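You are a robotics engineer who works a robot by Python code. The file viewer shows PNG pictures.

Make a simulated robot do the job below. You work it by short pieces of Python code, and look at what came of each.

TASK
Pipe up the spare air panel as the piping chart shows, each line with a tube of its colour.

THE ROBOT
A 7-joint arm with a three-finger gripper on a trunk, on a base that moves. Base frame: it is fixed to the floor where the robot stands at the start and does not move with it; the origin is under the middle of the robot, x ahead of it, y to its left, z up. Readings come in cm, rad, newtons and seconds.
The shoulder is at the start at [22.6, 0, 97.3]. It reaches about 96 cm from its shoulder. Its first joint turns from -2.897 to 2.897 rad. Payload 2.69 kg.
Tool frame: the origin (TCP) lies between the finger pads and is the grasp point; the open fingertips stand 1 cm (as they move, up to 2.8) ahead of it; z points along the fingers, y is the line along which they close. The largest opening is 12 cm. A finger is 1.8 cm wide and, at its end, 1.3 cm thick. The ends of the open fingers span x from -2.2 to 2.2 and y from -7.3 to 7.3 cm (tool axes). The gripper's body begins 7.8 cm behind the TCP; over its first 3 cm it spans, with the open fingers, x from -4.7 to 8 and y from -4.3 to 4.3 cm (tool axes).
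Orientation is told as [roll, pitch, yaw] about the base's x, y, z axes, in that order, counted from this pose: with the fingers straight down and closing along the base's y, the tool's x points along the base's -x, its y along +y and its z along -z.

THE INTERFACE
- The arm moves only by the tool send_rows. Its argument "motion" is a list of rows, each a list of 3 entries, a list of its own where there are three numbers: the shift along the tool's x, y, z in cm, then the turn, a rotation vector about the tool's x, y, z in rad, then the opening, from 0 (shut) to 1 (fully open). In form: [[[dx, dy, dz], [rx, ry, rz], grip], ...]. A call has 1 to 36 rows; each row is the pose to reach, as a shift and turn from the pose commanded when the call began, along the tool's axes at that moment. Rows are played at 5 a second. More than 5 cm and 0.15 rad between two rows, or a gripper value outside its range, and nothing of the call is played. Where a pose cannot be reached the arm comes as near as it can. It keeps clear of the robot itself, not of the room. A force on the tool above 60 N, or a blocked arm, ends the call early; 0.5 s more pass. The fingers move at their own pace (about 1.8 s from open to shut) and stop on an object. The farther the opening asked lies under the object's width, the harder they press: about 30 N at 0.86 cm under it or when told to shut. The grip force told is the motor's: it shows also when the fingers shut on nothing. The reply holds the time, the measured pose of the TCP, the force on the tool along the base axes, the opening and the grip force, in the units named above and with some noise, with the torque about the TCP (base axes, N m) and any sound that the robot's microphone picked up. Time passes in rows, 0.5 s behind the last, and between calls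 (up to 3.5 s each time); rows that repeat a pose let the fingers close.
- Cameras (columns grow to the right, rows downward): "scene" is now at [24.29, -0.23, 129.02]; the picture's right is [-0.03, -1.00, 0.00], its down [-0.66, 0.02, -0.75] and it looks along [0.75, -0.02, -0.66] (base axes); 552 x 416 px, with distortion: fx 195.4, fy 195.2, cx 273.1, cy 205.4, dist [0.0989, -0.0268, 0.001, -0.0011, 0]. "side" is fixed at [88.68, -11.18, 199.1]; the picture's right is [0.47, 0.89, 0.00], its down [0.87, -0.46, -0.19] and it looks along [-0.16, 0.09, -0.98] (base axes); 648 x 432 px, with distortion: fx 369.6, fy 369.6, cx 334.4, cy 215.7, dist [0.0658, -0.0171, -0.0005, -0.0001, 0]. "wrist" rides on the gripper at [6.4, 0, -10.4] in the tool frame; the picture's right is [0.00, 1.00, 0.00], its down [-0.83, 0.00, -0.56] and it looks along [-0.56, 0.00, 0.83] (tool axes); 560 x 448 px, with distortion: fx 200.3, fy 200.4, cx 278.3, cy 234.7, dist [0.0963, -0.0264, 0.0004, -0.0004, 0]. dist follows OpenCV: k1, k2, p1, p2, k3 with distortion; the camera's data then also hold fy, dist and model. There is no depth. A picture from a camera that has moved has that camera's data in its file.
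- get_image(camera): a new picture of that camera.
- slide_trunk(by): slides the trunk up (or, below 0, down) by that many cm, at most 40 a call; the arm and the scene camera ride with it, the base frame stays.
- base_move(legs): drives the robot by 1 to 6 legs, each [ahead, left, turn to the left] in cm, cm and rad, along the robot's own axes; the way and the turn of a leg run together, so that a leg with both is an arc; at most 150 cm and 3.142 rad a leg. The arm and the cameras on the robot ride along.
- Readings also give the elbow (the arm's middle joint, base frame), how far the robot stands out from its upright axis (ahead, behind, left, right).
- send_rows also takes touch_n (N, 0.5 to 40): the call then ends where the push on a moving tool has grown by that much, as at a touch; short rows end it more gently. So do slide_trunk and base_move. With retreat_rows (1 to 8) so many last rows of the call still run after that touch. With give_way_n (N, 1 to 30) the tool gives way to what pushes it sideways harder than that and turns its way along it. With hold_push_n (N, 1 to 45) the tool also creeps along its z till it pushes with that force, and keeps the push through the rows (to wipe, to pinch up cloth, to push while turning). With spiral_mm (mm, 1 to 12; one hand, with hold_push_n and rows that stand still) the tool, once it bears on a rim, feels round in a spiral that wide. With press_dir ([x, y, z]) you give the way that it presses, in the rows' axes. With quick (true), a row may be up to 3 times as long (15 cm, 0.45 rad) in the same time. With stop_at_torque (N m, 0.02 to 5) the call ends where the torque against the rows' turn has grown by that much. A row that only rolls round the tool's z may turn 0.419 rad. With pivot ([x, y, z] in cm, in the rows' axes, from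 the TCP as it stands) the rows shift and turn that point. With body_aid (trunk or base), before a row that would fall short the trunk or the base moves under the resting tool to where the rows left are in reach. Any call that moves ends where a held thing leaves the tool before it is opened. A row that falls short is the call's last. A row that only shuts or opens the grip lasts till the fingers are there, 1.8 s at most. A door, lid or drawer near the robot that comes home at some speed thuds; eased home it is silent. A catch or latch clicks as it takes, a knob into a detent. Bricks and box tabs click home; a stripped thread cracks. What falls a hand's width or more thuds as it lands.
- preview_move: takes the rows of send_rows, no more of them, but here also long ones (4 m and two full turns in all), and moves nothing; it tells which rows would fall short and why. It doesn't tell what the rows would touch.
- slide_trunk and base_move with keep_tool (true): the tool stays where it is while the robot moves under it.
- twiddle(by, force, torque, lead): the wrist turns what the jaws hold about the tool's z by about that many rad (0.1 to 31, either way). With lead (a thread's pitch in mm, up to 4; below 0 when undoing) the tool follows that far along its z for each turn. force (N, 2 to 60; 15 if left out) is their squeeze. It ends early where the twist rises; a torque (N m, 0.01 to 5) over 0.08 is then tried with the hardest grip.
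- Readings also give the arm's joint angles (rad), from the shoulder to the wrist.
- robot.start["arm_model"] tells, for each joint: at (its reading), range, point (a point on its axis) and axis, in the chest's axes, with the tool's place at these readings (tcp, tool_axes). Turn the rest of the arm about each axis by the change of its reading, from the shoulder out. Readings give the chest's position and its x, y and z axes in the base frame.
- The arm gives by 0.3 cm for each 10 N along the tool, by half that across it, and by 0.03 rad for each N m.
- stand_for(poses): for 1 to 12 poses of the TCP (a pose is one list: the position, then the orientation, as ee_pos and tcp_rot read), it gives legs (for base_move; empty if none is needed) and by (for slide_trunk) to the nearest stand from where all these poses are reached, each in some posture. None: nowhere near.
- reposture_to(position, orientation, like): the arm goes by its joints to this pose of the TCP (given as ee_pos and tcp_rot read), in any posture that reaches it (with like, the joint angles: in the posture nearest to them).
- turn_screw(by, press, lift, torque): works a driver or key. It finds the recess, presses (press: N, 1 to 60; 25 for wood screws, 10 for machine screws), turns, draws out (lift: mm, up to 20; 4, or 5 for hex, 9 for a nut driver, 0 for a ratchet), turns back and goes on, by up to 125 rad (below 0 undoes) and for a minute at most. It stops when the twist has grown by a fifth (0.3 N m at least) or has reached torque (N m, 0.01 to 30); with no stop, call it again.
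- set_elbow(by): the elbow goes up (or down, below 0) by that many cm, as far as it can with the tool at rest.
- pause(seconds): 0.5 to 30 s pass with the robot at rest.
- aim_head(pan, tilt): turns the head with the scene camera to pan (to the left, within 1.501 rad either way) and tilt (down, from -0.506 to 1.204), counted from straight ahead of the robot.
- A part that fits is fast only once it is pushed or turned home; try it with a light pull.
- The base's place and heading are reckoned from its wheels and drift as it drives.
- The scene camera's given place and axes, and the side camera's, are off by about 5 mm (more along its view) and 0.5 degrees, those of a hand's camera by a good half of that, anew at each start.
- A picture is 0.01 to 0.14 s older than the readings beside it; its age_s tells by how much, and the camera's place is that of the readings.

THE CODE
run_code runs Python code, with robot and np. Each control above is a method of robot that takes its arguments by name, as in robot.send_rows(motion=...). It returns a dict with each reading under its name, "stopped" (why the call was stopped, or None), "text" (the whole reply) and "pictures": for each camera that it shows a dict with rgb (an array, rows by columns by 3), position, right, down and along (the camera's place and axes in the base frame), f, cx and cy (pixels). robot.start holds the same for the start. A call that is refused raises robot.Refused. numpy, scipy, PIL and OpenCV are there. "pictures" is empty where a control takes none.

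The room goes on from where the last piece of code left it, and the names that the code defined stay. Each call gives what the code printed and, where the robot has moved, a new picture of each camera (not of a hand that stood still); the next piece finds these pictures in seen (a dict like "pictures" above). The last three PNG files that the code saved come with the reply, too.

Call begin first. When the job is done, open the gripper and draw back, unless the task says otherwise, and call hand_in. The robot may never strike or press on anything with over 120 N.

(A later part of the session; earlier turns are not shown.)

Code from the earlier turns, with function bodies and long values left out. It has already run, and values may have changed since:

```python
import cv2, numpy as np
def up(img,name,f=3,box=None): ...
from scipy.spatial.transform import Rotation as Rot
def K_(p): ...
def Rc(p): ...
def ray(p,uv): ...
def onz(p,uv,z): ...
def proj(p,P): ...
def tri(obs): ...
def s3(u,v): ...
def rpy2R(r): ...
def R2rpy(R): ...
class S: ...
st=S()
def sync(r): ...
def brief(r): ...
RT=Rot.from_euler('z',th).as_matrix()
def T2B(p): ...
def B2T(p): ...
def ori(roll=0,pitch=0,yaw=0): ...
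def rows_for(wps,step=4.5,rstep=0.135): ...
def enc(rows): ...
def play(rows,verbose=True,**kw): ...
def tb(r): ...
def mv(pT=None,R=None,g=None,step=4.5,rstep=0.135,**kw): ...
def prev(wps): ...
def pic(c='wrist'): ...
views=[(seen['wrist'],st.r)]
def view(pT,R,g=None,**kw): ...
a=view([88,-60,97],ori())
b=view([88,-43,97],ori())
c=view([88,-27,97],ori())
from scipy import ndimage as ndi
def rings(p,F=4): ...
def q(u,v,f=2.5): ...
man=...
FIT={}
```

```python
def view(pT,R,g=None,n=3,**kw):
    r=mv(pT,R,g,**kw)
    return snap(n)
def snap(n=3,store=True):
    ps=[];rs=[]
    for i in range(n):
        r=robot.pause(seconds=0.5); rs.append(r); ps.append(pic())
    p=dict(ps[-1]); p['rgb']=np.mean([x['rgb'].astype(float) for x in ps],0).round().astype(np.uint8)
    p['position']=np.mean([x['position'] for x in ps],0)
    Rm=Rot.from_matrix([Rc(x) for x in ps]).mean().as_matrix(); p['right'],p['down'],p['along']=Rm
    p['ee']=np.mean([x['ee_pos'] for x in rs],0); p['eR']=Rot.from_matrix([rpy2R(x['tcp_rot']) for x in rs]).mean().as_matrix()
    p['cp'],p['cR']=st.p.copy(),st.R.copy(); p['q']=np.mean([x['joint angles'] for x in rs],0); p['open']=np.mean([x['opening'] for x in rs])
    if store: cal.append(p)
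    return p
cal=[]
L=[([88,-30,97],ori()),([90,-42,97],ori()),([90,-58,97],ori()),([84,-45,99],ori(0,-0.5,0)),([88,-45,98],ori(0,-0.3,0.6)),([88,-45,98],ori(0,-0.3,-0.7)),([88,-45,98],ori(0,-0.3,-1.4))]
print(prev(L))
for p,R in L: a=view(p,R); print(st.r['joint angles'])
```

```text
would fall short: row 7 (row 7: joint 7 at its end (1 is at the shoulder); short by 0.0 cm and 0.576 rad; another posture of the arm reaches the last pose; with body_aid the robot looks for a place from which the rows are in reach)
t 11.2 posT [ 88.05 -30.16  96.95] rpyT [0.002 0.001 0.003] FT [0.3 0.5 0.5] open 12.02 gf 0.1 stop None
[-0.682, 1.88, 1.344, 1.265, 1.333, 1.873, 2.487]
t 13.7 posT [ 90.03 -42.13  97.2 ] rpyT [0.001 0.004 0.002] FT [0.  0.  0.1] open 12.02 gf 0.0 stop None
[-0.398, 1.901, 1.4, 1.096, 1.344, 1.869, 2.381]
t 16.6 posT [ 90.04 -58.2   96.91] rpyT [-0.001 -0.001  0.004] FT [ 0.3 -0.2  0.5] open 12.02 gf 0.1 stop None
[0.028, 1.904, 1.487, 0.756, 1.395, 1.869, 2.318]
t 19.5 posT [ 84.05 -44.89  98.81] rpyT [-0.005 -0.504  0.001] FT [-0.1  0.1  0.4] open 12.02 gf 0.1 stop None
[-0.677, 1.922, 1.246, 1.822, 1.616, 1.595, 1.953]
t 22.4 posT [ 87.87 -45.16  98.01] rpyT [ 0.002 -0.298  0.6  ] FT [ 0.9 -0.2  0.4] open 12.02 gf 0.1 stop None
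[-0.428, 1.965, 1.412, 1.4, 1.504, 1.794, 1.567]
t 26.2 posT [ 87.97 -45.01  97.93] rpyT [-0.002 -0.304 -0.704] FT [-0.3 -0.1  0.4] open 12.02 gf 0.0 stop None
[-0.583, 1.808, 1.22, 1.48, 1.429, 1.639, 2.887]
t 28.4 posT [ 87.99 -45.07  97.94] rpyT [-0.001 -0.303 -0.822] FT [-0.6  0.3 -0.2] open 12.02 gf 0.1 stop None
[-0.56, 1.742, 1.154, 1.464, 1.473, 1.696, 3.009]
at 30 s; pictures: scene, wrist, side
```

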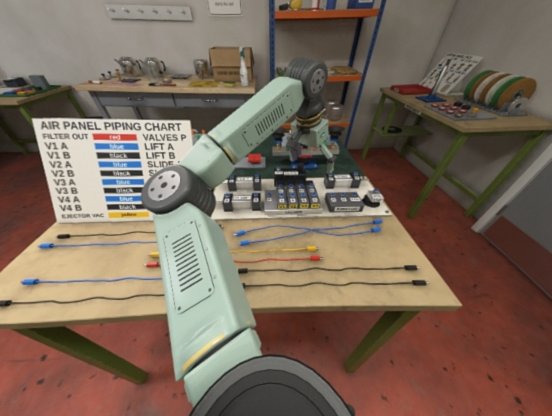

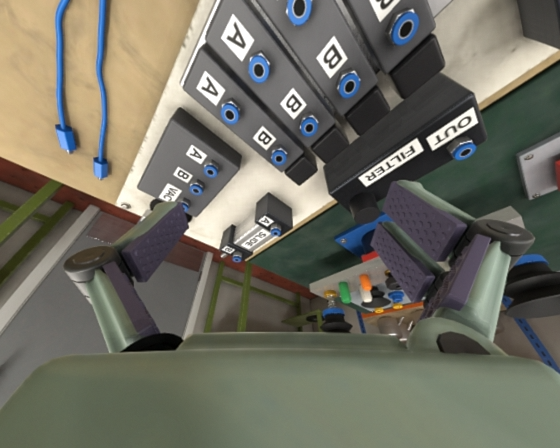

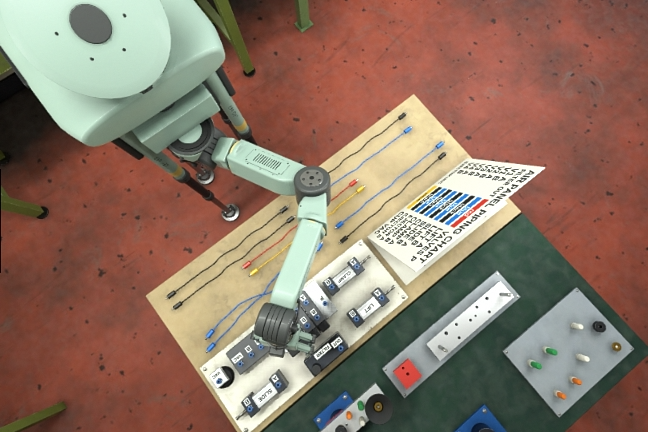

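```python
sync(robot.pause(seconds=0.5))
def play(rows,verbose=True,**kw):
    r=None
    while rows:
        n=min(36,len(rows))
        tot=0;RR=st.R
        for i in range(n):
            tot+=np.linalg.norm(Rot.from_matrix(RR.T@rows[i][1]).as_rotvec());RR=rows[i][1]
            if tot>2.8: n=i;break
        ch,rows=rows[:n],rows[n:]
        r=robot.send_rows(motion=enc(ch),**kw); st.r=r; st.g=ch[-1][2]
        err=np.linalg.norm(np.array(r['ee_pos'])-ch[-1][0]); rerr=Rot.from_matrix(rpy2R(r['tcp_rot']).T@ch[-1][1]).magnitude()
        st.ok=True
        if r['stopped'] or err>1.0 or rerr>0.06 or kw.get('hold_push_n') or kw.get('give_way_n'):
            sync(r); st.ok=False
            if not kw: print('!! stop/short',r['stopped'],round(err,2),round(rerr,3),r['text'][:300])
            break
        st.p,st.R=ch[-1][0].copy(),ch[-1][1].copy()
        extra=[l for l in r['text'].split('\n') if any(w in l.lower() for w in('sound','click','thud','hear','short','crack'))]
        if extra: print('>>',extra)
    if verbose: tb(r)
    return r
def tilt(t,az,spin):
    "tool z leans by t from straight down toward azimuth az (table frame); spin = yaw of the upright tool"
    ax=np.array([np.sin(az),-np.cos(az),0])
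    return RT@Rot.from_rotvec(ax*t).as_matrix()@rpy2R([0,0,spin])
print(np.round(RT.T@tilt(0.5,0,np.pi),2))
L=[([88,-45,99],ori(0,0,0.5)),([88,-48,99],tilt(0.2,0,1.57)),([88,-45,99],tilt(0.3,0,2.4)),([86,-42,98],tilt(0.5,0,np.pi)),([88,-56,98],tilt(0.6,0,np.pi)),([88,-28,98],tilt(0.7,0,np.pi))]
print(prev(L))
for p,R in L: a=view(p,R); print(st.r['joint angles'])
```

```text
[[ 0.88 -0.    0.48]
 [-0.   -1.   -0.  ]
 [ 0.48 -0.   -0.88]]
would fall short: row 3, 4, 5, 6 (row 3: joint 7 at its end (1 is at the shoulder); short by 1.6 cm and 3.054 rad; another posture of the arm reaches the last pose; with body_aid the robot looks for a place from which the rows are in reach)
t 33.0 posT [ 87.97 -44.98  99.05] rpyT [0.002 0.001 0.499] FT [ 0.9 -0.4 -0.6] open 12.02 gf 0.1 stop None
[-0.368, 1.916, 1.358, 1.136, 1.332, 1.901, 1.803]
t 36.6 posT [ 87.96 -48.02  99.01] rpyT [-0.198  0.     1.571] FT [ 0.2 -0.5 -0.9] open 12.02 gf 0.0 stop None
[-0.424, 1.983, 1.405, 1.34, 1.363, 1.7, 0.607]
t 39.9 posT [ 87.93 -45.01  99.07] rpyT [-0.204  0.215  2.378] FT [-0.3  1.   0.1] open 12.02 gf 0.1 stop None
[-0.548, 1.991, 1.375, 1.477, 1.412, 1.627, -0.237]
t 42.9 posT [ 85.87 -42.14  98.01] rpyT [ 0.     0.503 -3.141] FT [-0.4 -0.4  1. ] open 12.02 gf 0.0 stop None
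[-0.735, 1.93, 1.288, 1.799, 1.607, 1.529, -1.119]
t 45.7 posT [ 88.04 -55.96  98.06] rpyT [-0.01   0.596  3.138] FT [ 0.9 -0.1 -0.4] open 12.02 gf 0.0 stop None
[-0.358, 1.934, 1.386, 1.618, 1.77, 1.569, -1.276]
t 49.0 posT [ 87.99 -28.07  98.21] rpyT [0.004 0.7   3.141] FT [ 0.1 -0.1  0.1] open 12.02 gf 0.0 stop None
[-1.072, 1.777, 1.203, 1.937, 1.792, 1.398, -0.918]
at 50 s; pictures: scene, wrist, side
```

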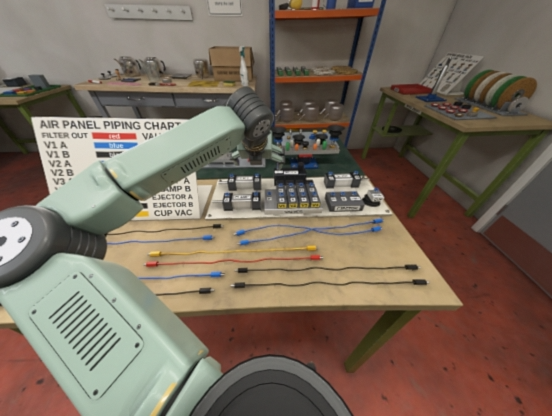

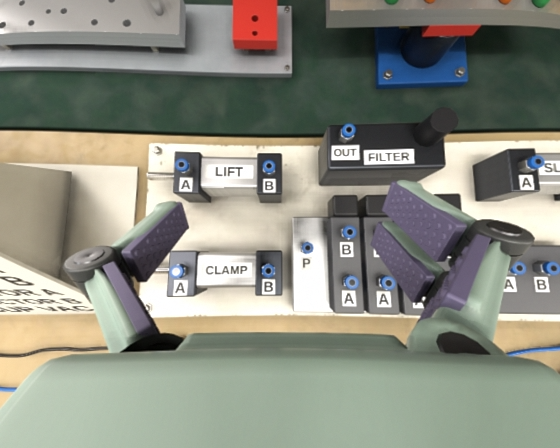

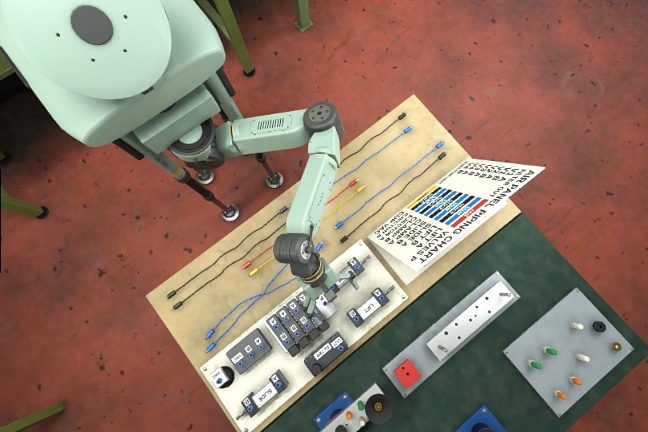

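```python
from scipy.optimize import least_squares
print(st.r['elbow'])
# nominal mount from readings
cp=np.mean([p['eR'].T@(p['position']-p['ee']) for p in cal],0)
cR=Rot.from_matrix([Rc(p)@p['eR'] for p in cal]).mean().as_matrix()
print(cp,np.round(cR,4), np.std([p['eR'].T@(p['position']-p['ee']) for p in cal],0))
def toolpose(p):
    Rb=Rc(p).T@cR; R=Rot.from_matrix([Rb,p['eR']]).mean().as_matrix()
    return 0.5*(p['ee']+p['position']-R@cp),R
def camof(p,x):
    t,R=toolpose(p); o=dict(p)
    o['position']=t+R@(cp+x[:3]); M=Rot.from_rotvec(x[3:6]).as_matrix()@cR@R.T
    o['right'],o['down'],o['along']=M; o['t'],o['R']=t,R; return o
names=list(FIT); 
RG=[rings(p) for p in cal]
def match(x,F,thr):
    obs=[]
    for i,p in enumerate(cal):
        c=camof(p,x)
        for j,k in enumerate(names):
            if ((F[j]-c['position'])@c['along'])<3: continue
            uv=proj(c,F[j])[0]; d=np.linalg.norm(RG[i][:,:2]-uv,axis=1)
            if d.min()<thr and (ray(c,uv)[2]<-0.6): obs.append((i,j,RG[i][d.argmin(),:2]))
    return obs
def res(z,obs):
    x=z[:6];F=z[6:].reshape(-1,3); cs=[camof(p,x) for p in cal]
    return np.concatenate([proj(cs[i],F[j])[0]-uv for i,j,uv in obs])
z=np.r_[np.zeros(6),np.array([FIT[k] for k in names]).ravel()]
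for thr in(9,5,3):
    obs=match(z[:6],z[6:].reshape(-1,3),thr)
    o=least_squares(res,z,args=(obs,),loss='soft_l1'); z=o.x
    print(len(obs),np.std(o.fun),np.round(z[:6],4))
HE=z[:6].copy()
for j,k in enumerate(names):
    FIT[k]=z[6+3*j:9+3*j]; print(k,np.round(B2T(FIT[k]),2),sum(1 for o_ in obs if o_[1]==j))
e=o.fun.reshape(-1,2)
for i in range(len(cal)): 
    m=[n for n,o_ in enumerate(obs) if o_[0]==i]; print(i,len(m),np.round(e[m].mean(0),2),np.round(e[m].std(0),2))
```

```text
[49.2, 6.96, 105.72]
[  6.39947573  -0.04881637 -10.4361381 ] [[ 4.300e-03  1.000e+00 -3.000e-04]
 [-8.311e-01  3.400e-03 -5.562e-01]
 [-5.562e-01  2.700e-03  8.311e-01]] [0.14278405 0.15775593 0.08830965]
90 0.3601060267248837 [-0.5277 -0.2581  0.1099 -0.0062 -0.0018  0.0037]
100 0.3843683955129616 [-0.4319 -0.2485  0.1235 -0.0017 -0.001   0.0031]
100 0.38436839062002826 [-0.4319 -0.2485  0.1235 -0.0017 -0.001   0.0031]
CUP [ 85.42 -67.59  87.02] 1
EV [ 85.29 -60.13  87.29] 5
EB [ 85.26 -56.34  87.26] 7
EA [ 85.21 -52.95  87.26] 10
SB [ 96.22 -64.11  88.62] 4
SA [ 96.2  -54.68  88.49] 7
V4A [ 83.57 -46.16  88.78] 7
V3A [ 83.54 -42.57  88.78] 8
V2A [ 83.56 -38.99  88.74] 5
V1A [ 83.54 -35.41  88.78] 3
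V4B [ 88.75 -46.13  88.77] 9
V3B [ 88.74 -42.54  88.75] 8
V2B [ 88.73 -38.94  88.75] 7
V1B [ 88.73 -35.31  88.71] 5
P [ 87.24 -31.3   85.55] 1
CB [ 84.59 -26.69  87.93] 2
OUT [ 99.33 -35.06  89.71] 8
CA [ 76.14 -21.01  88.16] 0
LB [ 96.43 -26.62  87.88] 2
LA [ 96.18 -17.08  88.27] 1
0 12 [0.03 0.4 ] [0.22 0.35]
1 12 [ 0.15 -0.42] [0.24 0.27]
2 6 [0.19 0.24] [0.09 0.23]
3 10 [ 0.26 -0.43] [0.18 0.23]
4 6 [-0.61  0.54] [0.22 0.23]
5 8 [0.08 0.4 ] [0.12 0.09]
6 8 [-0.28  0.08] [0.24 0.04]
7 10 [ 0.27 -0.3 ] [0.24 0.16]
8 4 [-0.19 -0.48] [0.25 0.09]
9 4 [ 0.15 -0.14] [0.14 0.24]
10 8 [-0.29 -0.21] [0.19 0.24]
11 5 [-0.11 -0.11] [0.05 0.26]
12 7 [0.03 0.51] [0.32 0.38]
at 50 s; pictures: none, as the robot has not moved
```

```python
def blue(p):
    im=p['rgb'].astype(np.float32); return (im[...,2]-im[...,0])/(im.mean(-1)+60)
def samp(B,uv): return ndi.map_coordinates(B,[uv[...,1],uv[...,0]],order=1,mode='constant')
ang=np.linspace(0,2*np.pi,24,endpoint=False); circ=np.c_[np.cos(ang),np.sin(ang),0*ang]
def findring(c,X,B=None,rad=6):
    if B is None: B=blue(c)
    u0=proj(c,X)[0]
    if not(10<u0[0]<550 and 10<u0[1]<330) or (X-c['position'])@c['along']<3: return None
    ro=proj(c,X+0.45*circ)-u0; ri=np.r_[proj(c,X+0.22*circ[::2])-u0,proj(c,X+0.1*circ[::4])-u0]
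    def sc(u):
        a=samp(B,u[:,None,:]+ro); b=samp(B,u[:,None,:]+ri); return np.minimum(a,0.75).mean(1)-b.mean(1),a
    g=np.arange(-rad,rad+.01,.5); G=u0+np.stack(np.meshgrid(g,g),-1).reshape(-1,2)
    s_,a=sc(G); u=G[s_.argmax()]
    g=np.arange(-.6,.61,.1); G=u+np.stack(np.meshgrid(g,g),-1).reshape(-1,2)
    s_,a=sc(G); i=s_.argmax()
    if s_[i]<0.25 or np.percentile(a[i],10)<0.2: return None
    return G[i]
for k,v in dict(CUP=[85.3,-67,88.3],P=[87.1,-31.3,86.2],CB=[84.6,-26.7,88.4],CA=[84.6,-17.1,88.4],LB=[96.2,-26.7,88.4],LA=[96.2,-17.1,88.4],SB=[96.2,-64.3,88.4]).items(): FIT[k]=T2B(v)
BL=[blue(p) for p in cal]
def res2(z,obs,src):
    x=z[:6];F=z[6:66].reshape(-1,3); D=z[66:].reshape(-1,6); out=[]
    cs=[]
    for p,d in zip(cal,D):
        t,R=src(p); t=t+d[:3]; R=Rot.from_rotvec(d[3:]).as_matrix()@R
        cs.append((t+R@(cp+x[:3]),Rot.from_rotvec(x[3:6]).as_matrix()@cR@R.T))
    Q=np.array([cs[i][1]@(F[j]-cs[i][0]) for i,j,uv in obs])
    uv=cv2.projectPoints(Q,np.zeros(3),np.zeros(3),K_(cal[0]),cal[0]['dist'])[0][:,0]
    return np.r_[(uv-np.array([o[2] for o in obs])).ravel()/0.2,(D/np.array([.08]*3+[.003]*3)).ravel(),x[:3]/0.3,x[3:]/0.006]
obs=[]
for i,p in enumerate(cal):
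    c=camof(p,HE)
    for j,k in enumerate(names):
        u=findring(c,FIT[k],BL[i])
        if u is not None and ray(c,u)[2]<-0.6: obs.append((i,j,u))
print(len(obs))
srcs={'mean':toolpose,'ee':lambda p:(p['ee'],p['eR']),'cam':lambda p:(p['position']-Rc(p).T@cR@cp,Rc(p).T@cR),'cmd':lambda p:(p['cp'],p['cR']) if p is not cal[6] else toolpose(p)}
sol={}
for n,src in srcs.items():
    z=np.r_[HE,np.array([FIT[k] for k in names]).ravel(),np.zeros(6*len(cal))]
    o=least_squares(res2,z,args=(obs,src),loss='soft_l1',f_scale=2); sol[n]=o.x
    D=o.x[66:].reshape(-1,6)
    print(n,round(o.cost,1),np.std(o.fun[:2*len(obs)])*.2,np.round(o.x[:6],4),np.round(D.std(0),4))
for j,k in enumerate(names): print(k,[np.round(B2T(sol[n][6+3*j:9+3*j]),2) for n in ('mean','cmd')],sum(1 for o_ in obs if o_[1]==j))
```

```text
131
mean 34.1 0.1040053459412246 [-0.2907 -0.2352  0.0568  0.0043 -0.      0.0011] [0.0377 0.0177 0.0307 0.0011 0.0009 0.0008]
ee 38.0 0.10451109227370113 [-0.2718 -0.2557  0.1055  0.0043 -0.0003  0.0014] [0.0501 0.0372 0.0459 0.0011 0.0009 0.001 ]
cam 39.2 0.10419528107259411 [-0.3076 -0.213   0.01    0.0043  0.0004  0.0005] [0.0624 0.037  0.0505 0.0011 0.0011 0.0008]
cmd 50.1 0.10682952480148633 [-2.398e-01 -2.500e-01  5.030e-02  5.600e-03  1.000e-04  2.900e-03] [0.0564 0.0677 0.0705 0.0015 0.0015 0.0024]
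CUP [array([ 85.14, -66.3 ,  89.88]), array([ 85.23, -66.84,  88.86])] 1
EV [array([ 85.22, -60.12,  87.31]), array([ 85.24, -60.21,  87.21])] 6
EB [array([ 85.2 , -56.34,  87.29]), array([ 85.21, -56.41,  87.19])] 8
EA [array([ 85.18, -52.94,  87.3 ]), array([ 85.18, -52.99,  87.21])] 11
SB [array([ 96.22, -64.2 ,  88.47]), array([ 96.3 , -64.29,  88.39])] 5
SA [array([ 96.19, -54.7 ,  88.46]), array([ 96.24, -54.74,  88.38])] 7
V4A [array([ 83.56, -46.15,  88.79]), array([ 83.54, -46.18,  88.7 ])] 11
V3A [array([ 83.54, -42.55,  88.79]), array([ 83.52, -42.57,  88.69])] 9
V2A [array([ 83.53, -38.96,  88.79]), array([ 83.5 , -38.96,  88.68])] 8
V1A [array([ 83.5 , -35.36,  88.79]), array([ 83.46, -35.34,  88.68])] 7
V4B [array([ 88.74, -46.13,  88.77]), array([ 88.74, -46.15,  88.68])] 11
V3B [array([ 88.73, -42.53,  88.77]), array([ 88.73, -42.54,  88.68])] 10
V2B [array([ 88.72, -38.92,  88.76]), array([ 88.72, -38.91,  88.66])] 10
V1B [array([ 88.71, -35.32,  88.76]), array([ 88.7 , -35.29,  88.66])] 9
P [array([ 87.07, -31.24,  86.48]), array([ 87.04, -31.19,  86.37])] 3
CB [array([ 84.56, -26.75,  88.48]), array([ 84.51, -26.69,  88.37])] 3
OUT [array([ 99.32, -35.06,  89.74]), array([ 99.34, -35.01,  89.65])] 6
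CA [array([ 84.49, -17.19,  88.45]), array([ 84.42, -17.11,  88.35])] 2
LB [array([ 96.12, -26.65,  88.37]), array([ 96.11, -26.57,  88.26])] 2
LA [array([ 96.08, -17.12,  88.37]), array([ 96.05, -17.01,  88.25])] 2
at 50 s; pictures: none, as the robot has not moved
```

```python
HE=sol['mean'][:6].copy()
for j,k in enumerate(names): FIT[k]=sol['mean'][6+3*j:9+3*j].copy()
FIT['CUP']=T2B([85.23,-66.9,88.6])
def csnap(n=2): return camof(snap(n,False),HE)
print(B2T(seen['scene']['position']))
mv([80,-45,106],tilt(0.7,0,np.pi))
R=tilt(1.2,-np.pi/2+0.3,np.pi/2+0.3)
print(np.round(RT.T@R,2))
print(prev([([62,-48,116],R)]))
```

```text
[ 32.02752254 -31.39103693 128.88      ]
t 51.9 posT [ 79.85 -44.73 105.84] rpyT [-2.000e-03  7.000e-01 -3.139e+00] FT [ 0.5  0.3 -0.4] open 12.02 gf 0.0 stop None
[[ 0.11 -0.96  0.28]
 [-0.35 -0.3  -0.89]
 [ 0.93 -0.   -0.36]]
every row is in reach
at 52 s; pictures: scene, wrist, side
```

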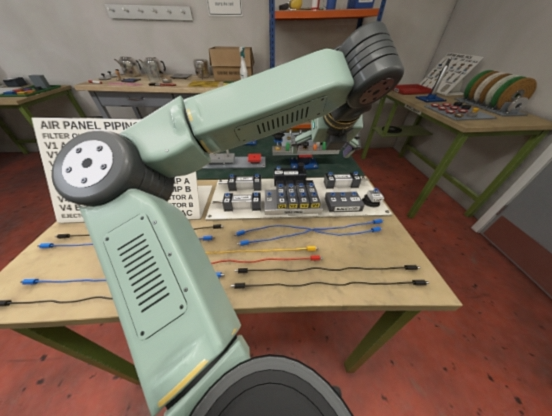

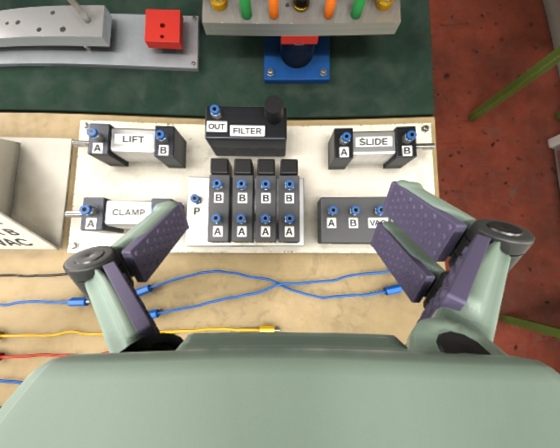

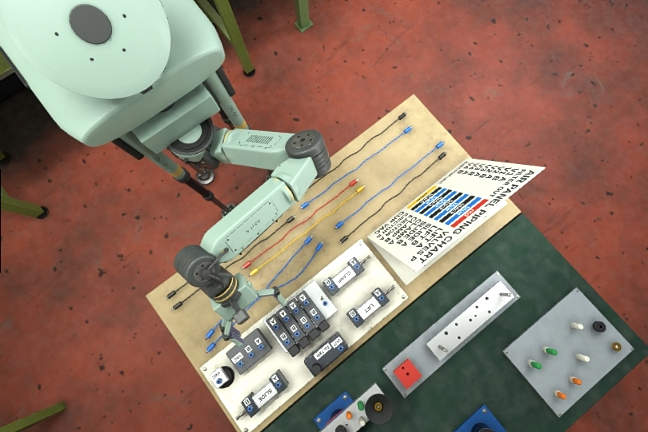

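```python
mv([62,-50,116],R,0.13)
print(st.r['elbow'],st.r['joint angles'])
r=robot.aim_head(pan=-0.45,tilt=0.45)
a=pic('scene'); b=pic()
up(a['rgb'],'a.png',2.5); up(b['rgb'],'b.png',4,(140,130,420,400))
```

```text
t 54.6 posT [ 61.96 -49.95 116.11] rpyT [-1.000e-03  1.196e+00  1.868e+00] FT [-0.4 -0.5  0.7] open 1.51 gf 0.0 stop None
[57.54, 3.44, 96.18] [-0.778, 1.454, 0.499, 2.251, 1.276, 1.3, -0.328]
at 56 s; pictures: scene, wrist, side, a.png, b.png
```

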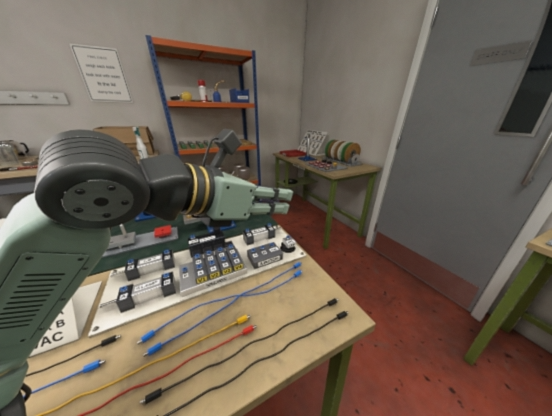

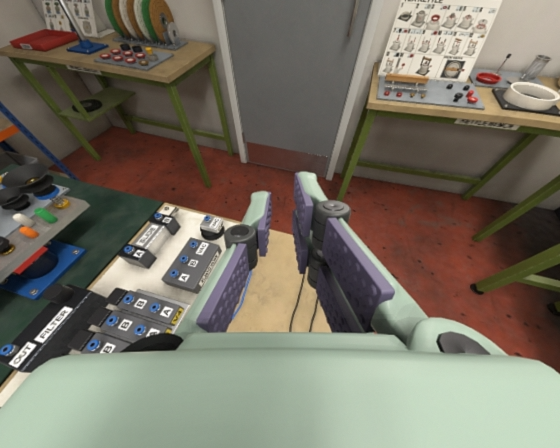

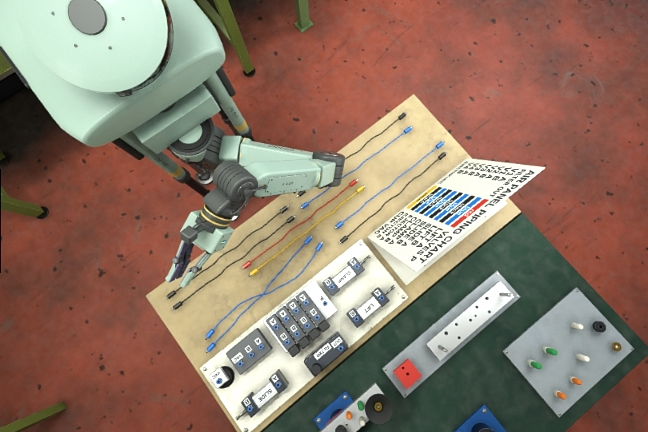

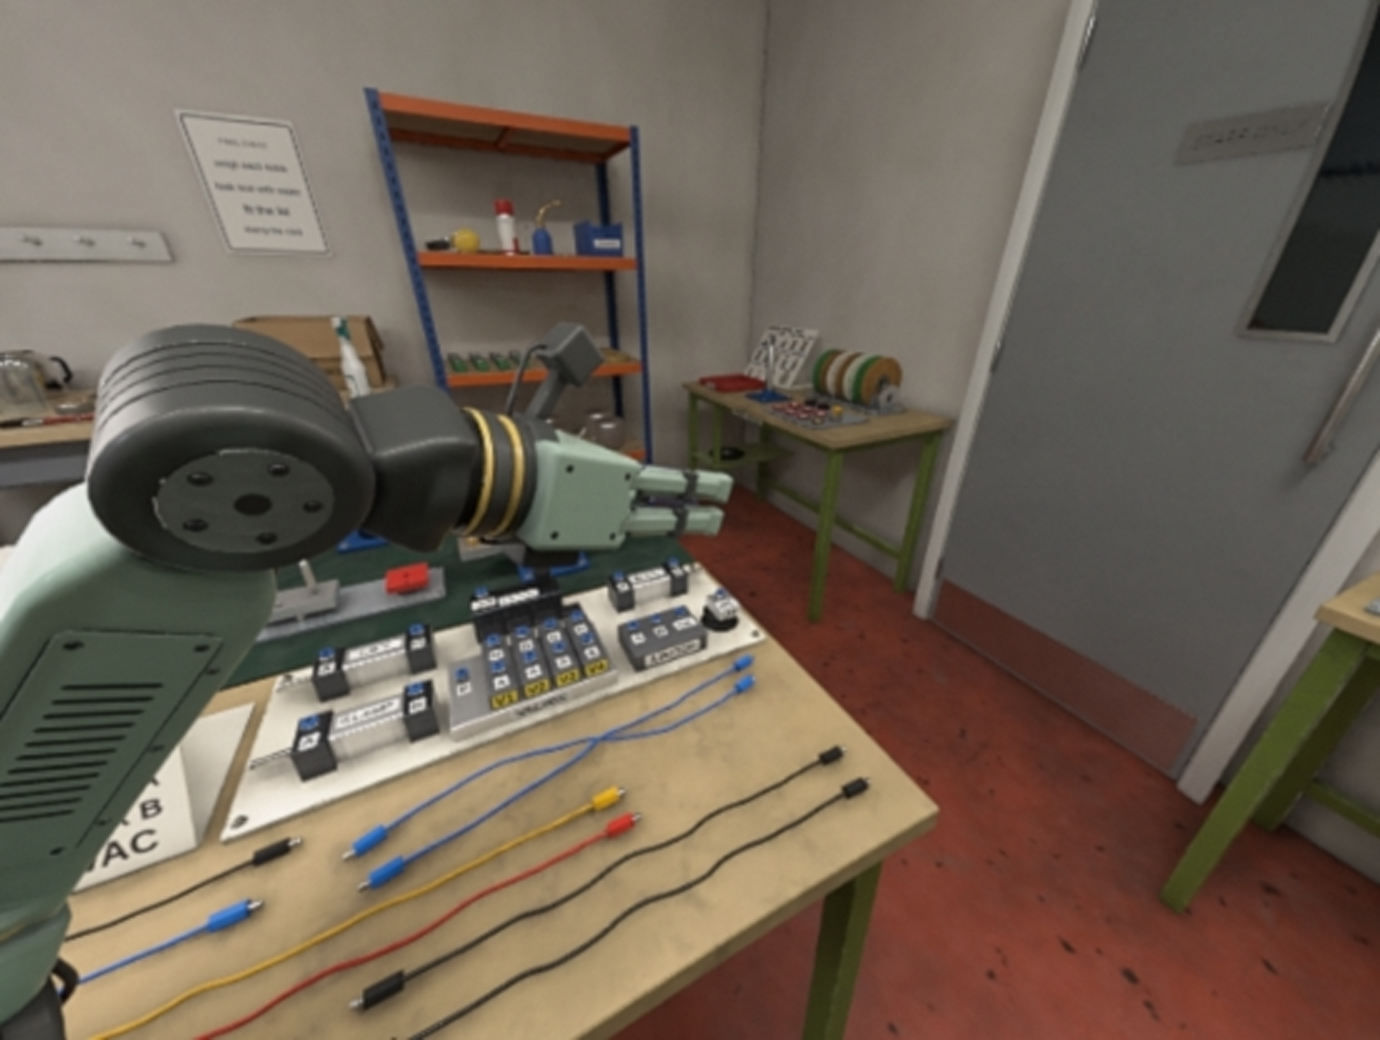

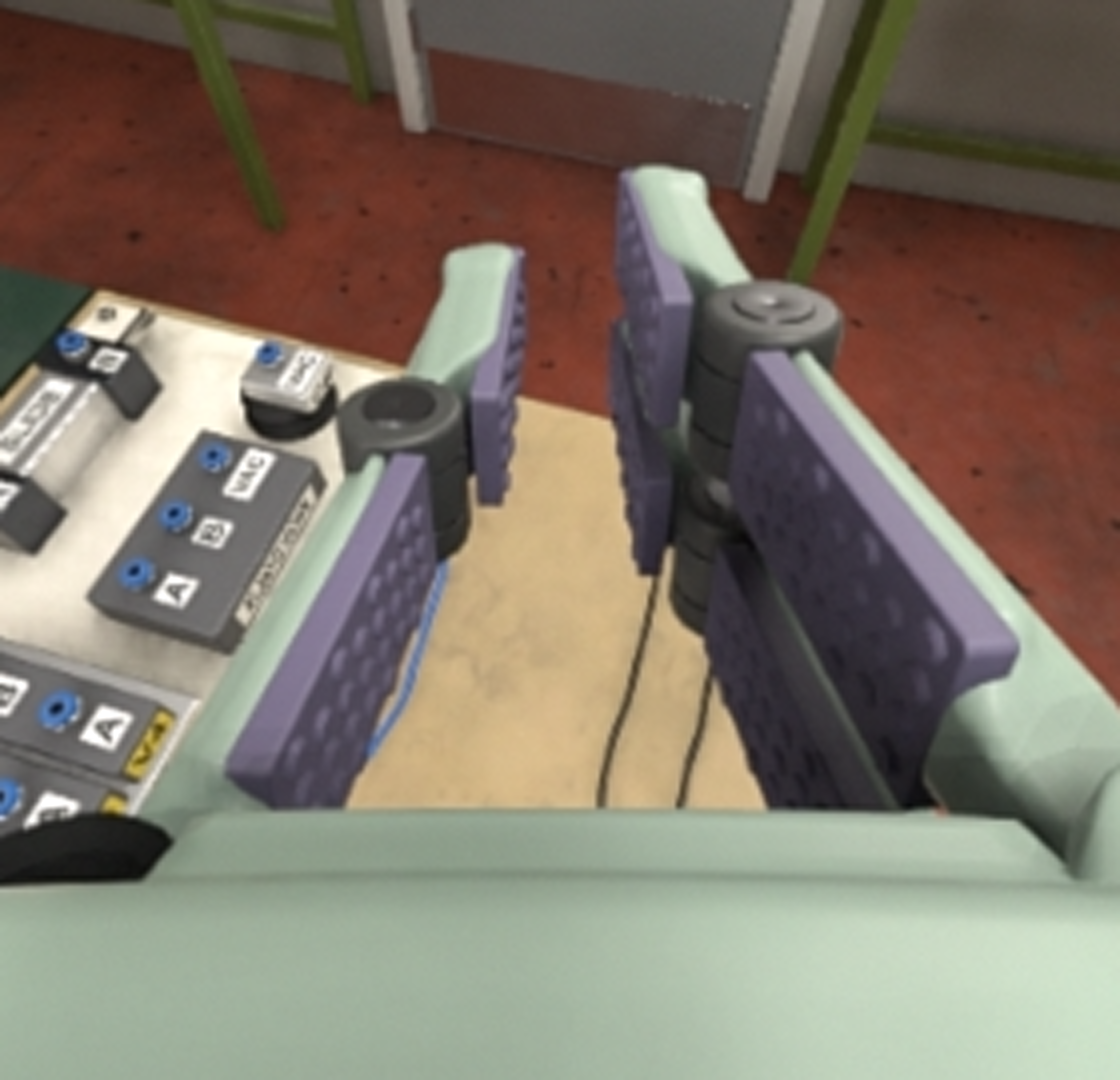

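```python
TC=dict(cal[0]); TC['position']=cp+HE[:3]; M=Rot.from_rotvec(HE[3:]).as_matrix()@cR; TC['right'],TC['down'],TC['along']=M
def onpl(c,uv,P,n):
    d=ray(c,uv);o=c['position']; n=np.array(n,float); return o+d*((np.array(P)-o)@n)/(d@n)
def z4(u,v): return (140+(u+.5)/4-.5,130+(v+.5)/4-.5)
for n,uv,x in [('thumb tip in',(523,250),.9),('thumb tip out',(447,255),.9),('thumb pad base',(500,395),.9),('f tip in',(622,172),2.2),('f tip out',(705,178),2.2),('f pad base',(665,298),2.2),('f pad base far',(650,425),.4),('f2 base near',(645,485),-.4),('f2 base far',(640,572),-2.2),('thumb pad base far',(502,503),-.9),('knuckle out',(843,315),2.2),('th knuckle out',(338,415),.9)]:
    print(n,np.round(onpl(TC,z4(*uv),[x,0,0],[1,0,0]),2))
r=mv([50,-44,122],R,0.13)
print(st.r['elbow'],st.r['joint angles'])
robot.aim_head(pan=-0.6,tilt=0.35)
a=pic('scene')
up(a['rgb'],'a.png',4,(100,100,400,300))
```

```text
thumb tip in [ 0.9  -0.79  2.45]
thumb tip out [ 0.9  -2.04  2.2 ]
thumb pad base [ 0.9  -0.92 -2.12]
f tip in [2.2  0.8  2.45]
f tip out [2.2  2.06 2.14]
f pad base [ 2.2   0.97 -2.13]
f pad base far [ 0.4   0.95 -2.02]
f2 base near [-0.4   0.92 -2.23]
f2 base far [-2.2   0.99 -1.98]
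thumb pad base far [-0.9  -0.96 -2.01]
knuckle out [ 2.2   2.82 -2.56]
th knuckle out [ 0.9  -2.78 -2.58]
t 57.1 posT [ 49.93 -43.98 122.22] rpyT [0.002 1.197 1.873] FT [0.2 1.  0. ] open 1.51 gf 0.0 stop None
[52.59, 6.28, 101.9] [-0.902, 1.606, 0.157, 2.271, 0.97, 1.393, -0.515]
at 58 s; pictures: scene, wrist, side, a.png
```

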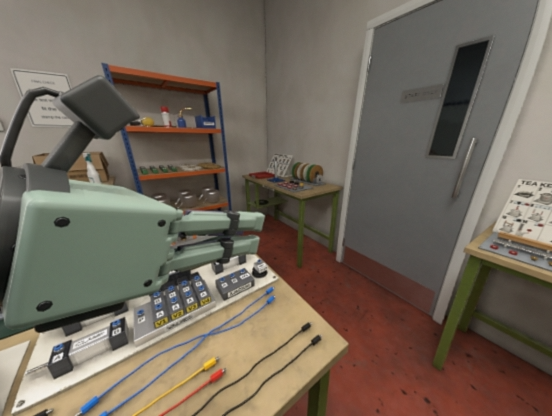

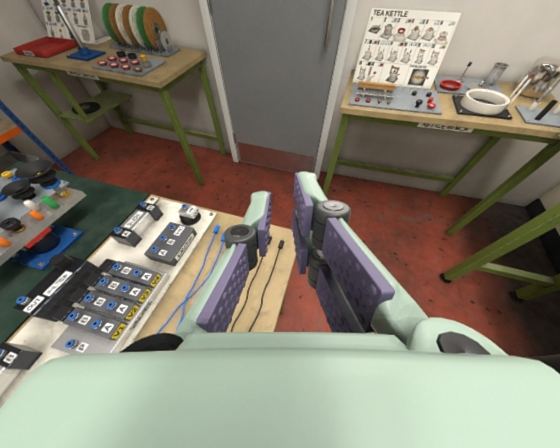

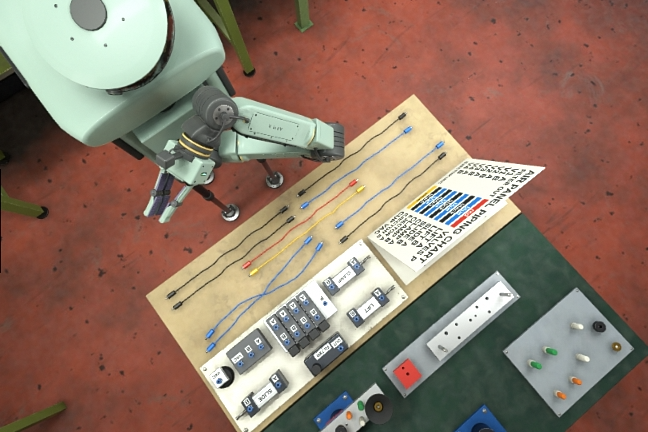

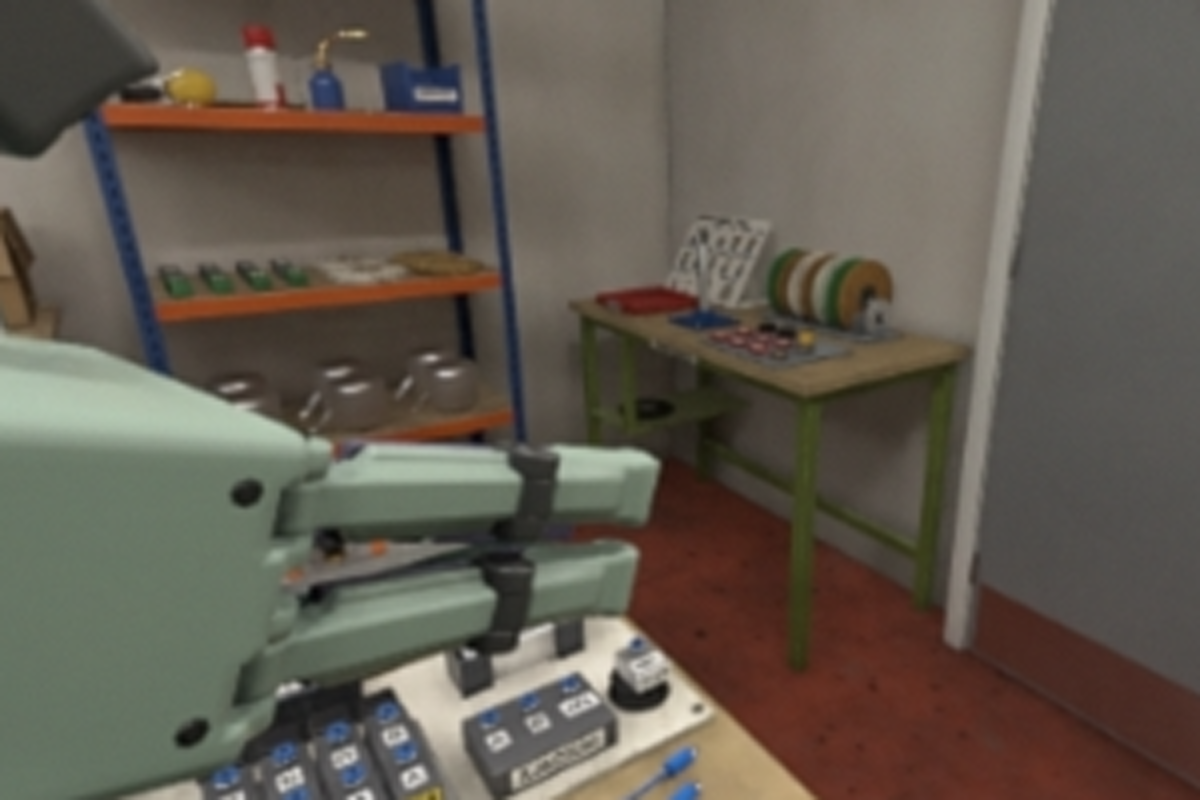

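```python
robot.aim_head(pan=-0.03,tilt=0.8)
mv([62,-46,106],tilt(0.5,0,np.pi),0.8); print(st.r['elbow'])
mv([63,-44,92],tilt(0.5,0,np.pi),0.8); print(st.r['elbow'])
c1=csnap()
mv([64,-41,88],tilt(0.25,0,np.pi),0.8); print(st.r['elbow'])
c2=csnap()
up(c1['rgb'],'a.png',6,(180,120,380,320)); up(c2['rgb'],'b.png',6,(220,120,420,320))
```

```text
t 62.2 posT [ 61.85 -45.75 106.15] rpyT [-1.000e-03  4.950e-01 -3.141e+00] FT [-0.  -0.1 -0.1] open 9.59 gf 0.2 stop None
[52.06, -1.25, 118.92]
t 63.4 posT [ 62.88 -43.91  92.08] rpyT [0.    0.499 3.139] FT [ 0.7 -0.7  0.3] open 9.59 gf 0.2 stop None
[54.19, 1.84, 111.74]
t 65.1 posT [ 64.04 -41.06  88.29] rpyT [0.    0.245 3.135] FT [ 0.1 -0.   0.7] open 9.59 gf 0.2 stop None
[53.56, 4.33, 107.64]
at 66 s; pictures: scene, wrist, side, a.png, b.png
```

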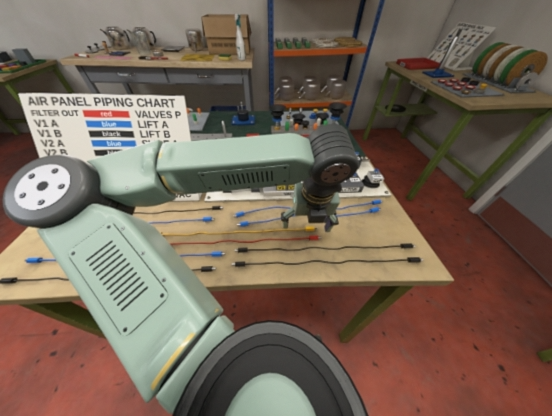

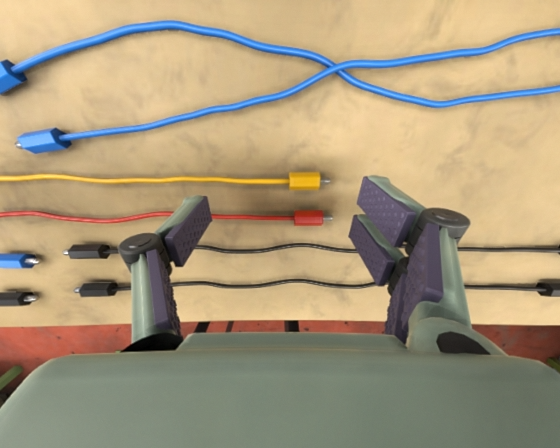

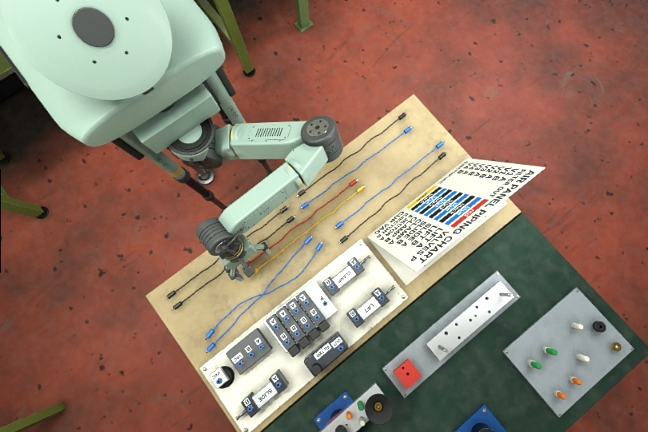

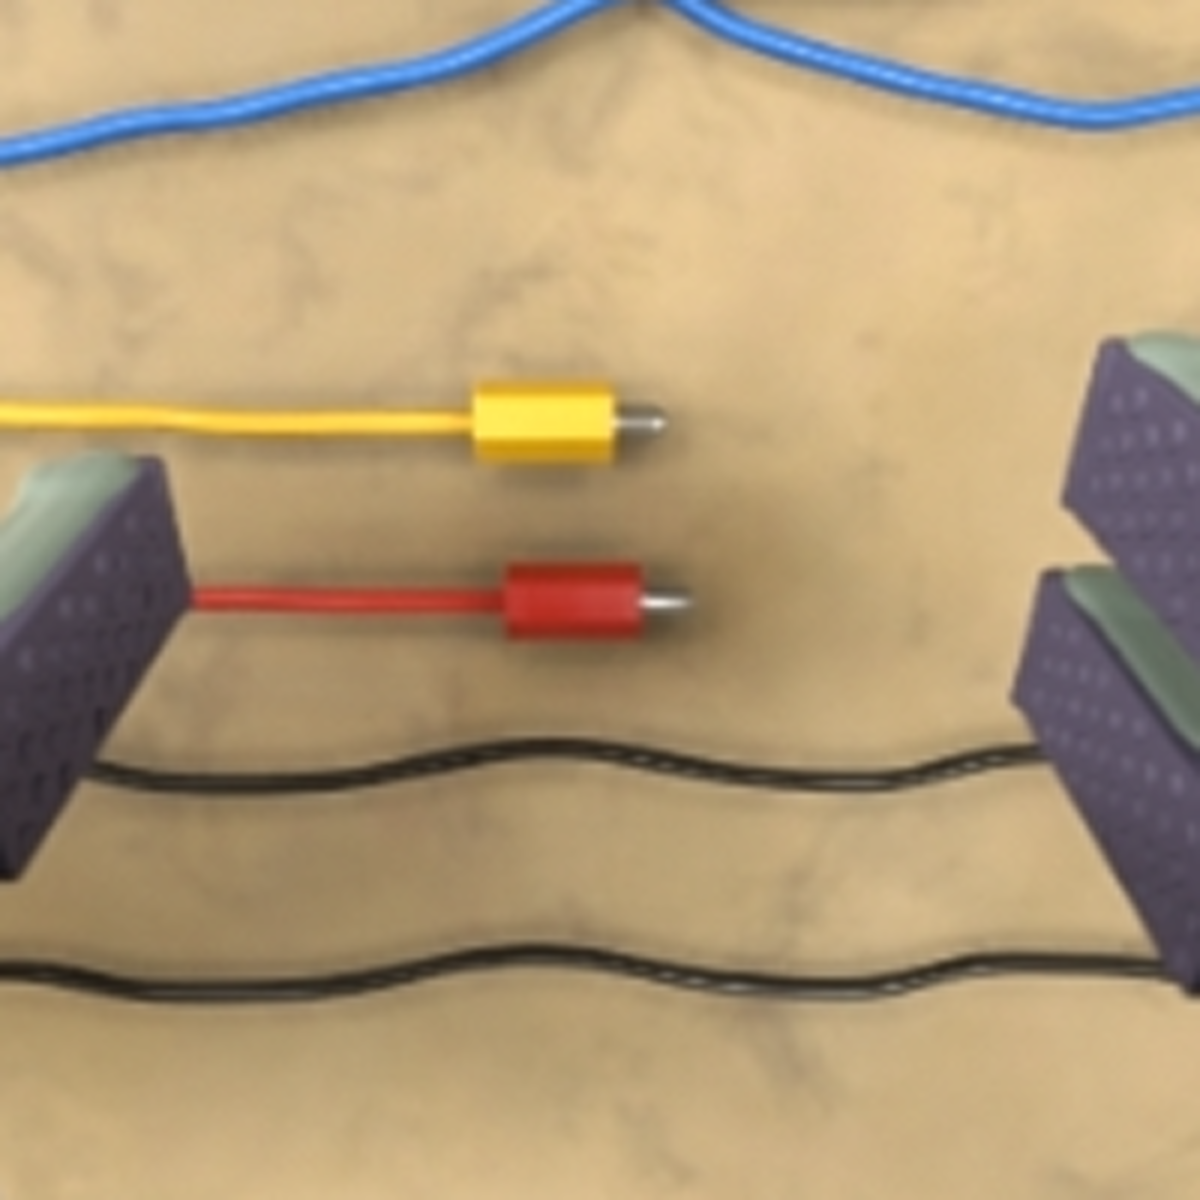

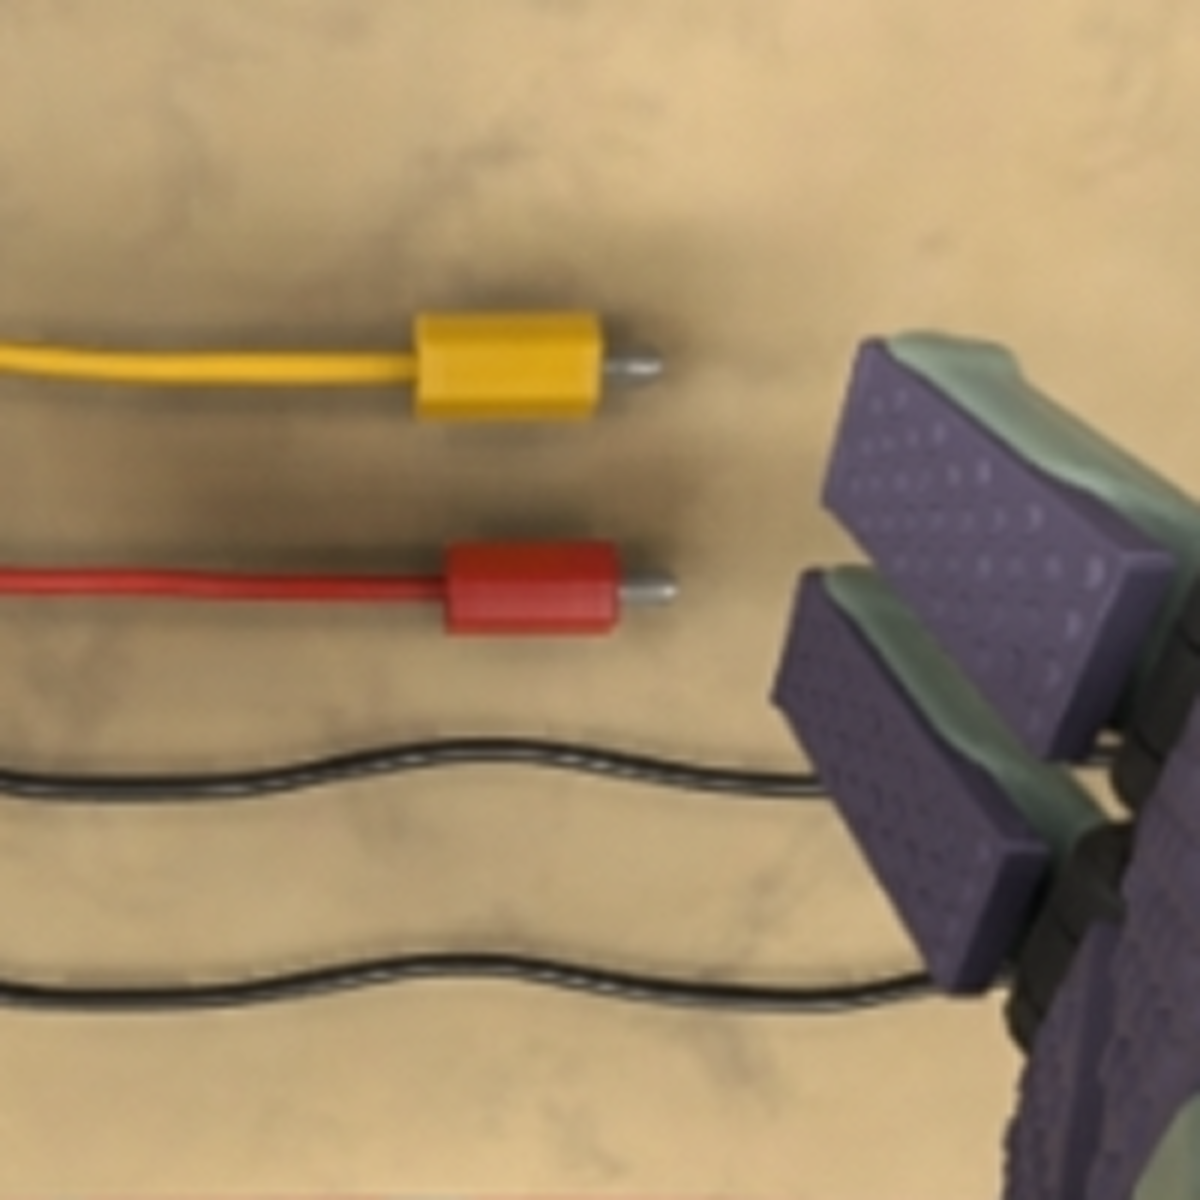

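```python
def zz(u,v,x0,y0,f): return (x0+(u+.5)/f-.5,y0+(v+.5)/f-.5)
A=lambda u,v:zz(u,v,180,120,6); Bq=lambda u,v:zz(u,v,220,120,6)
for n,a,b in [('y tip',(668,423),(662,367)),('y front',(615,423),(603,367)),('y back',(473,423),(416,367)),('r tip',(692,602),(679,591)),('r front',(641,602),(619,590)),('r back',(504,601),(446,589))]:
    X,e=tri([(c1,A(*a)),(c2,Bq(*b))]); print(n,np.round(B2T(X),2),e,np.round(B2T(onz(c1,A(*a),82.0)),2),np.round(B2T(onz(c2,Bq(*b),82.0)),2))
print(B2T(onz(c1,A(545,381),82.))-B2T(onz(c1,A(545,463),82.)))
print(B2T(onz(c1,A(300,411),82.))-B2T(onz(c1,A(300,433),82.)))
print(B2T(onz(c1,A(635,409),82.))-B2T(onz(c1,A(635,436),82.)))
for n,uv,x in [('f1 tip a',(866,339),2.2),('f1 tip b',(822,501),.4),('f2 a',(805,572),-.4),('f2 b',(771,697),-2.2)]:
    print(n,np.round(onpl(TC,Bq(*uv),[0,4.85,0],[0,1,0]),2),np.round(onpl(TC,Bq(*uv),[x,0,0],[1,0,0]),2))
```

```text
y tip [ 65.97 -44.98  82.64] [[0.2, -0.1], [-0.2, 0.2]] [ 66.03 -45.01  82.  ] [ 65.93 -45.16  82.  ]
y front [ 65.97 -44.08  82.92] [[0.5, -0.5], [-0.8, 0.6]] [ 66.03 -44.05  82.  ] [ 65.94 -44.33  82.  ]
y back [ 65.98 -41.59  82.65] [[0.5, -0.3], [-0.6, 0.4]] [ 66.02 -41.48  82.  ] [ 65.95 -41.67  82.  ]
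r tip [ 62.86 -45.45  82.86] [[0.4, -0.3], [-0.5, 0.3]] [ 62.81 -45.48  82.  ] [ 62.65 -45.72  82.  ]
r front [ 62.87 -44.56  82.88] [[0.5, -0.4], [-0.7, 0.5]] [ 62.81 -44.54  82.  ] [ 62.67 -44.82  82.  ]
r back [ 62.86 -42.1   82.68] [[0.3, -0.2], [-0.4, 0.2]] [ 62.82 -42.02  82.  ] [ 62.7  -42.19  82.  ]
[ 1.44636606 -0.00460161  0.        ]
[ 0.38614932 -0.01175117  0.        ]
[0.47643842 0.0033782  0.        ]
f1 tip a [2.19 4.85 1.72] [2.2  4.83 1.68]
f1 tip b [0.42 4.85 1.77] [0.4  4.87 1.81]
f2 a [-0.44  4.85  1.74] [-0.4   4.82  1.67]
f2 b [-2.2   4.85  1.83] [-2.2   4.85  1.83]
at 66 s; pictures: none, as the robot has not moved
```

```python
mv([66,-36,92],ori(0,0,2.0),0.8)
mv([70,-30,91],ori(0,0,0.6),0.8)
mv([73,-27,89],tilt(0.35,0,0),0.8); print(st.r['elbow'],st.r['joint angles'])
c1=csnap()
up(c1['rgb'][::-1,::-1].copy(),'a.png',3,(50,110,510,400))
```

```text
t 68.3 posT [ 65.97 -35.92  92.11] rpyT [ 6.000e-03 -1.000e-03  1.991e+00] FT [-0.   0.4  0.4] open 9.59 gf 0.2 stop None
t 70.9 posT [ 70.03 -29.86  91.15] rpyT [-0.002  0.     0.597] FT [0.4 0.7 0.4] open 9.59 gf 0.0 stop None
t 72.6 posT [ 72.87 -26.99  88.98] rpyT [ 0.001 -0.344 -0.006] FT [-0.4  0.9  0.3] open 9.59 gf 0.0 stop None
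[43.75, 9.44, 102.81] [-1.251, 1.691, 1.201, 2.244, 1.536, 1.599, 2.135]
at 74 s; pictures: scene, wrist, side, a.png
```

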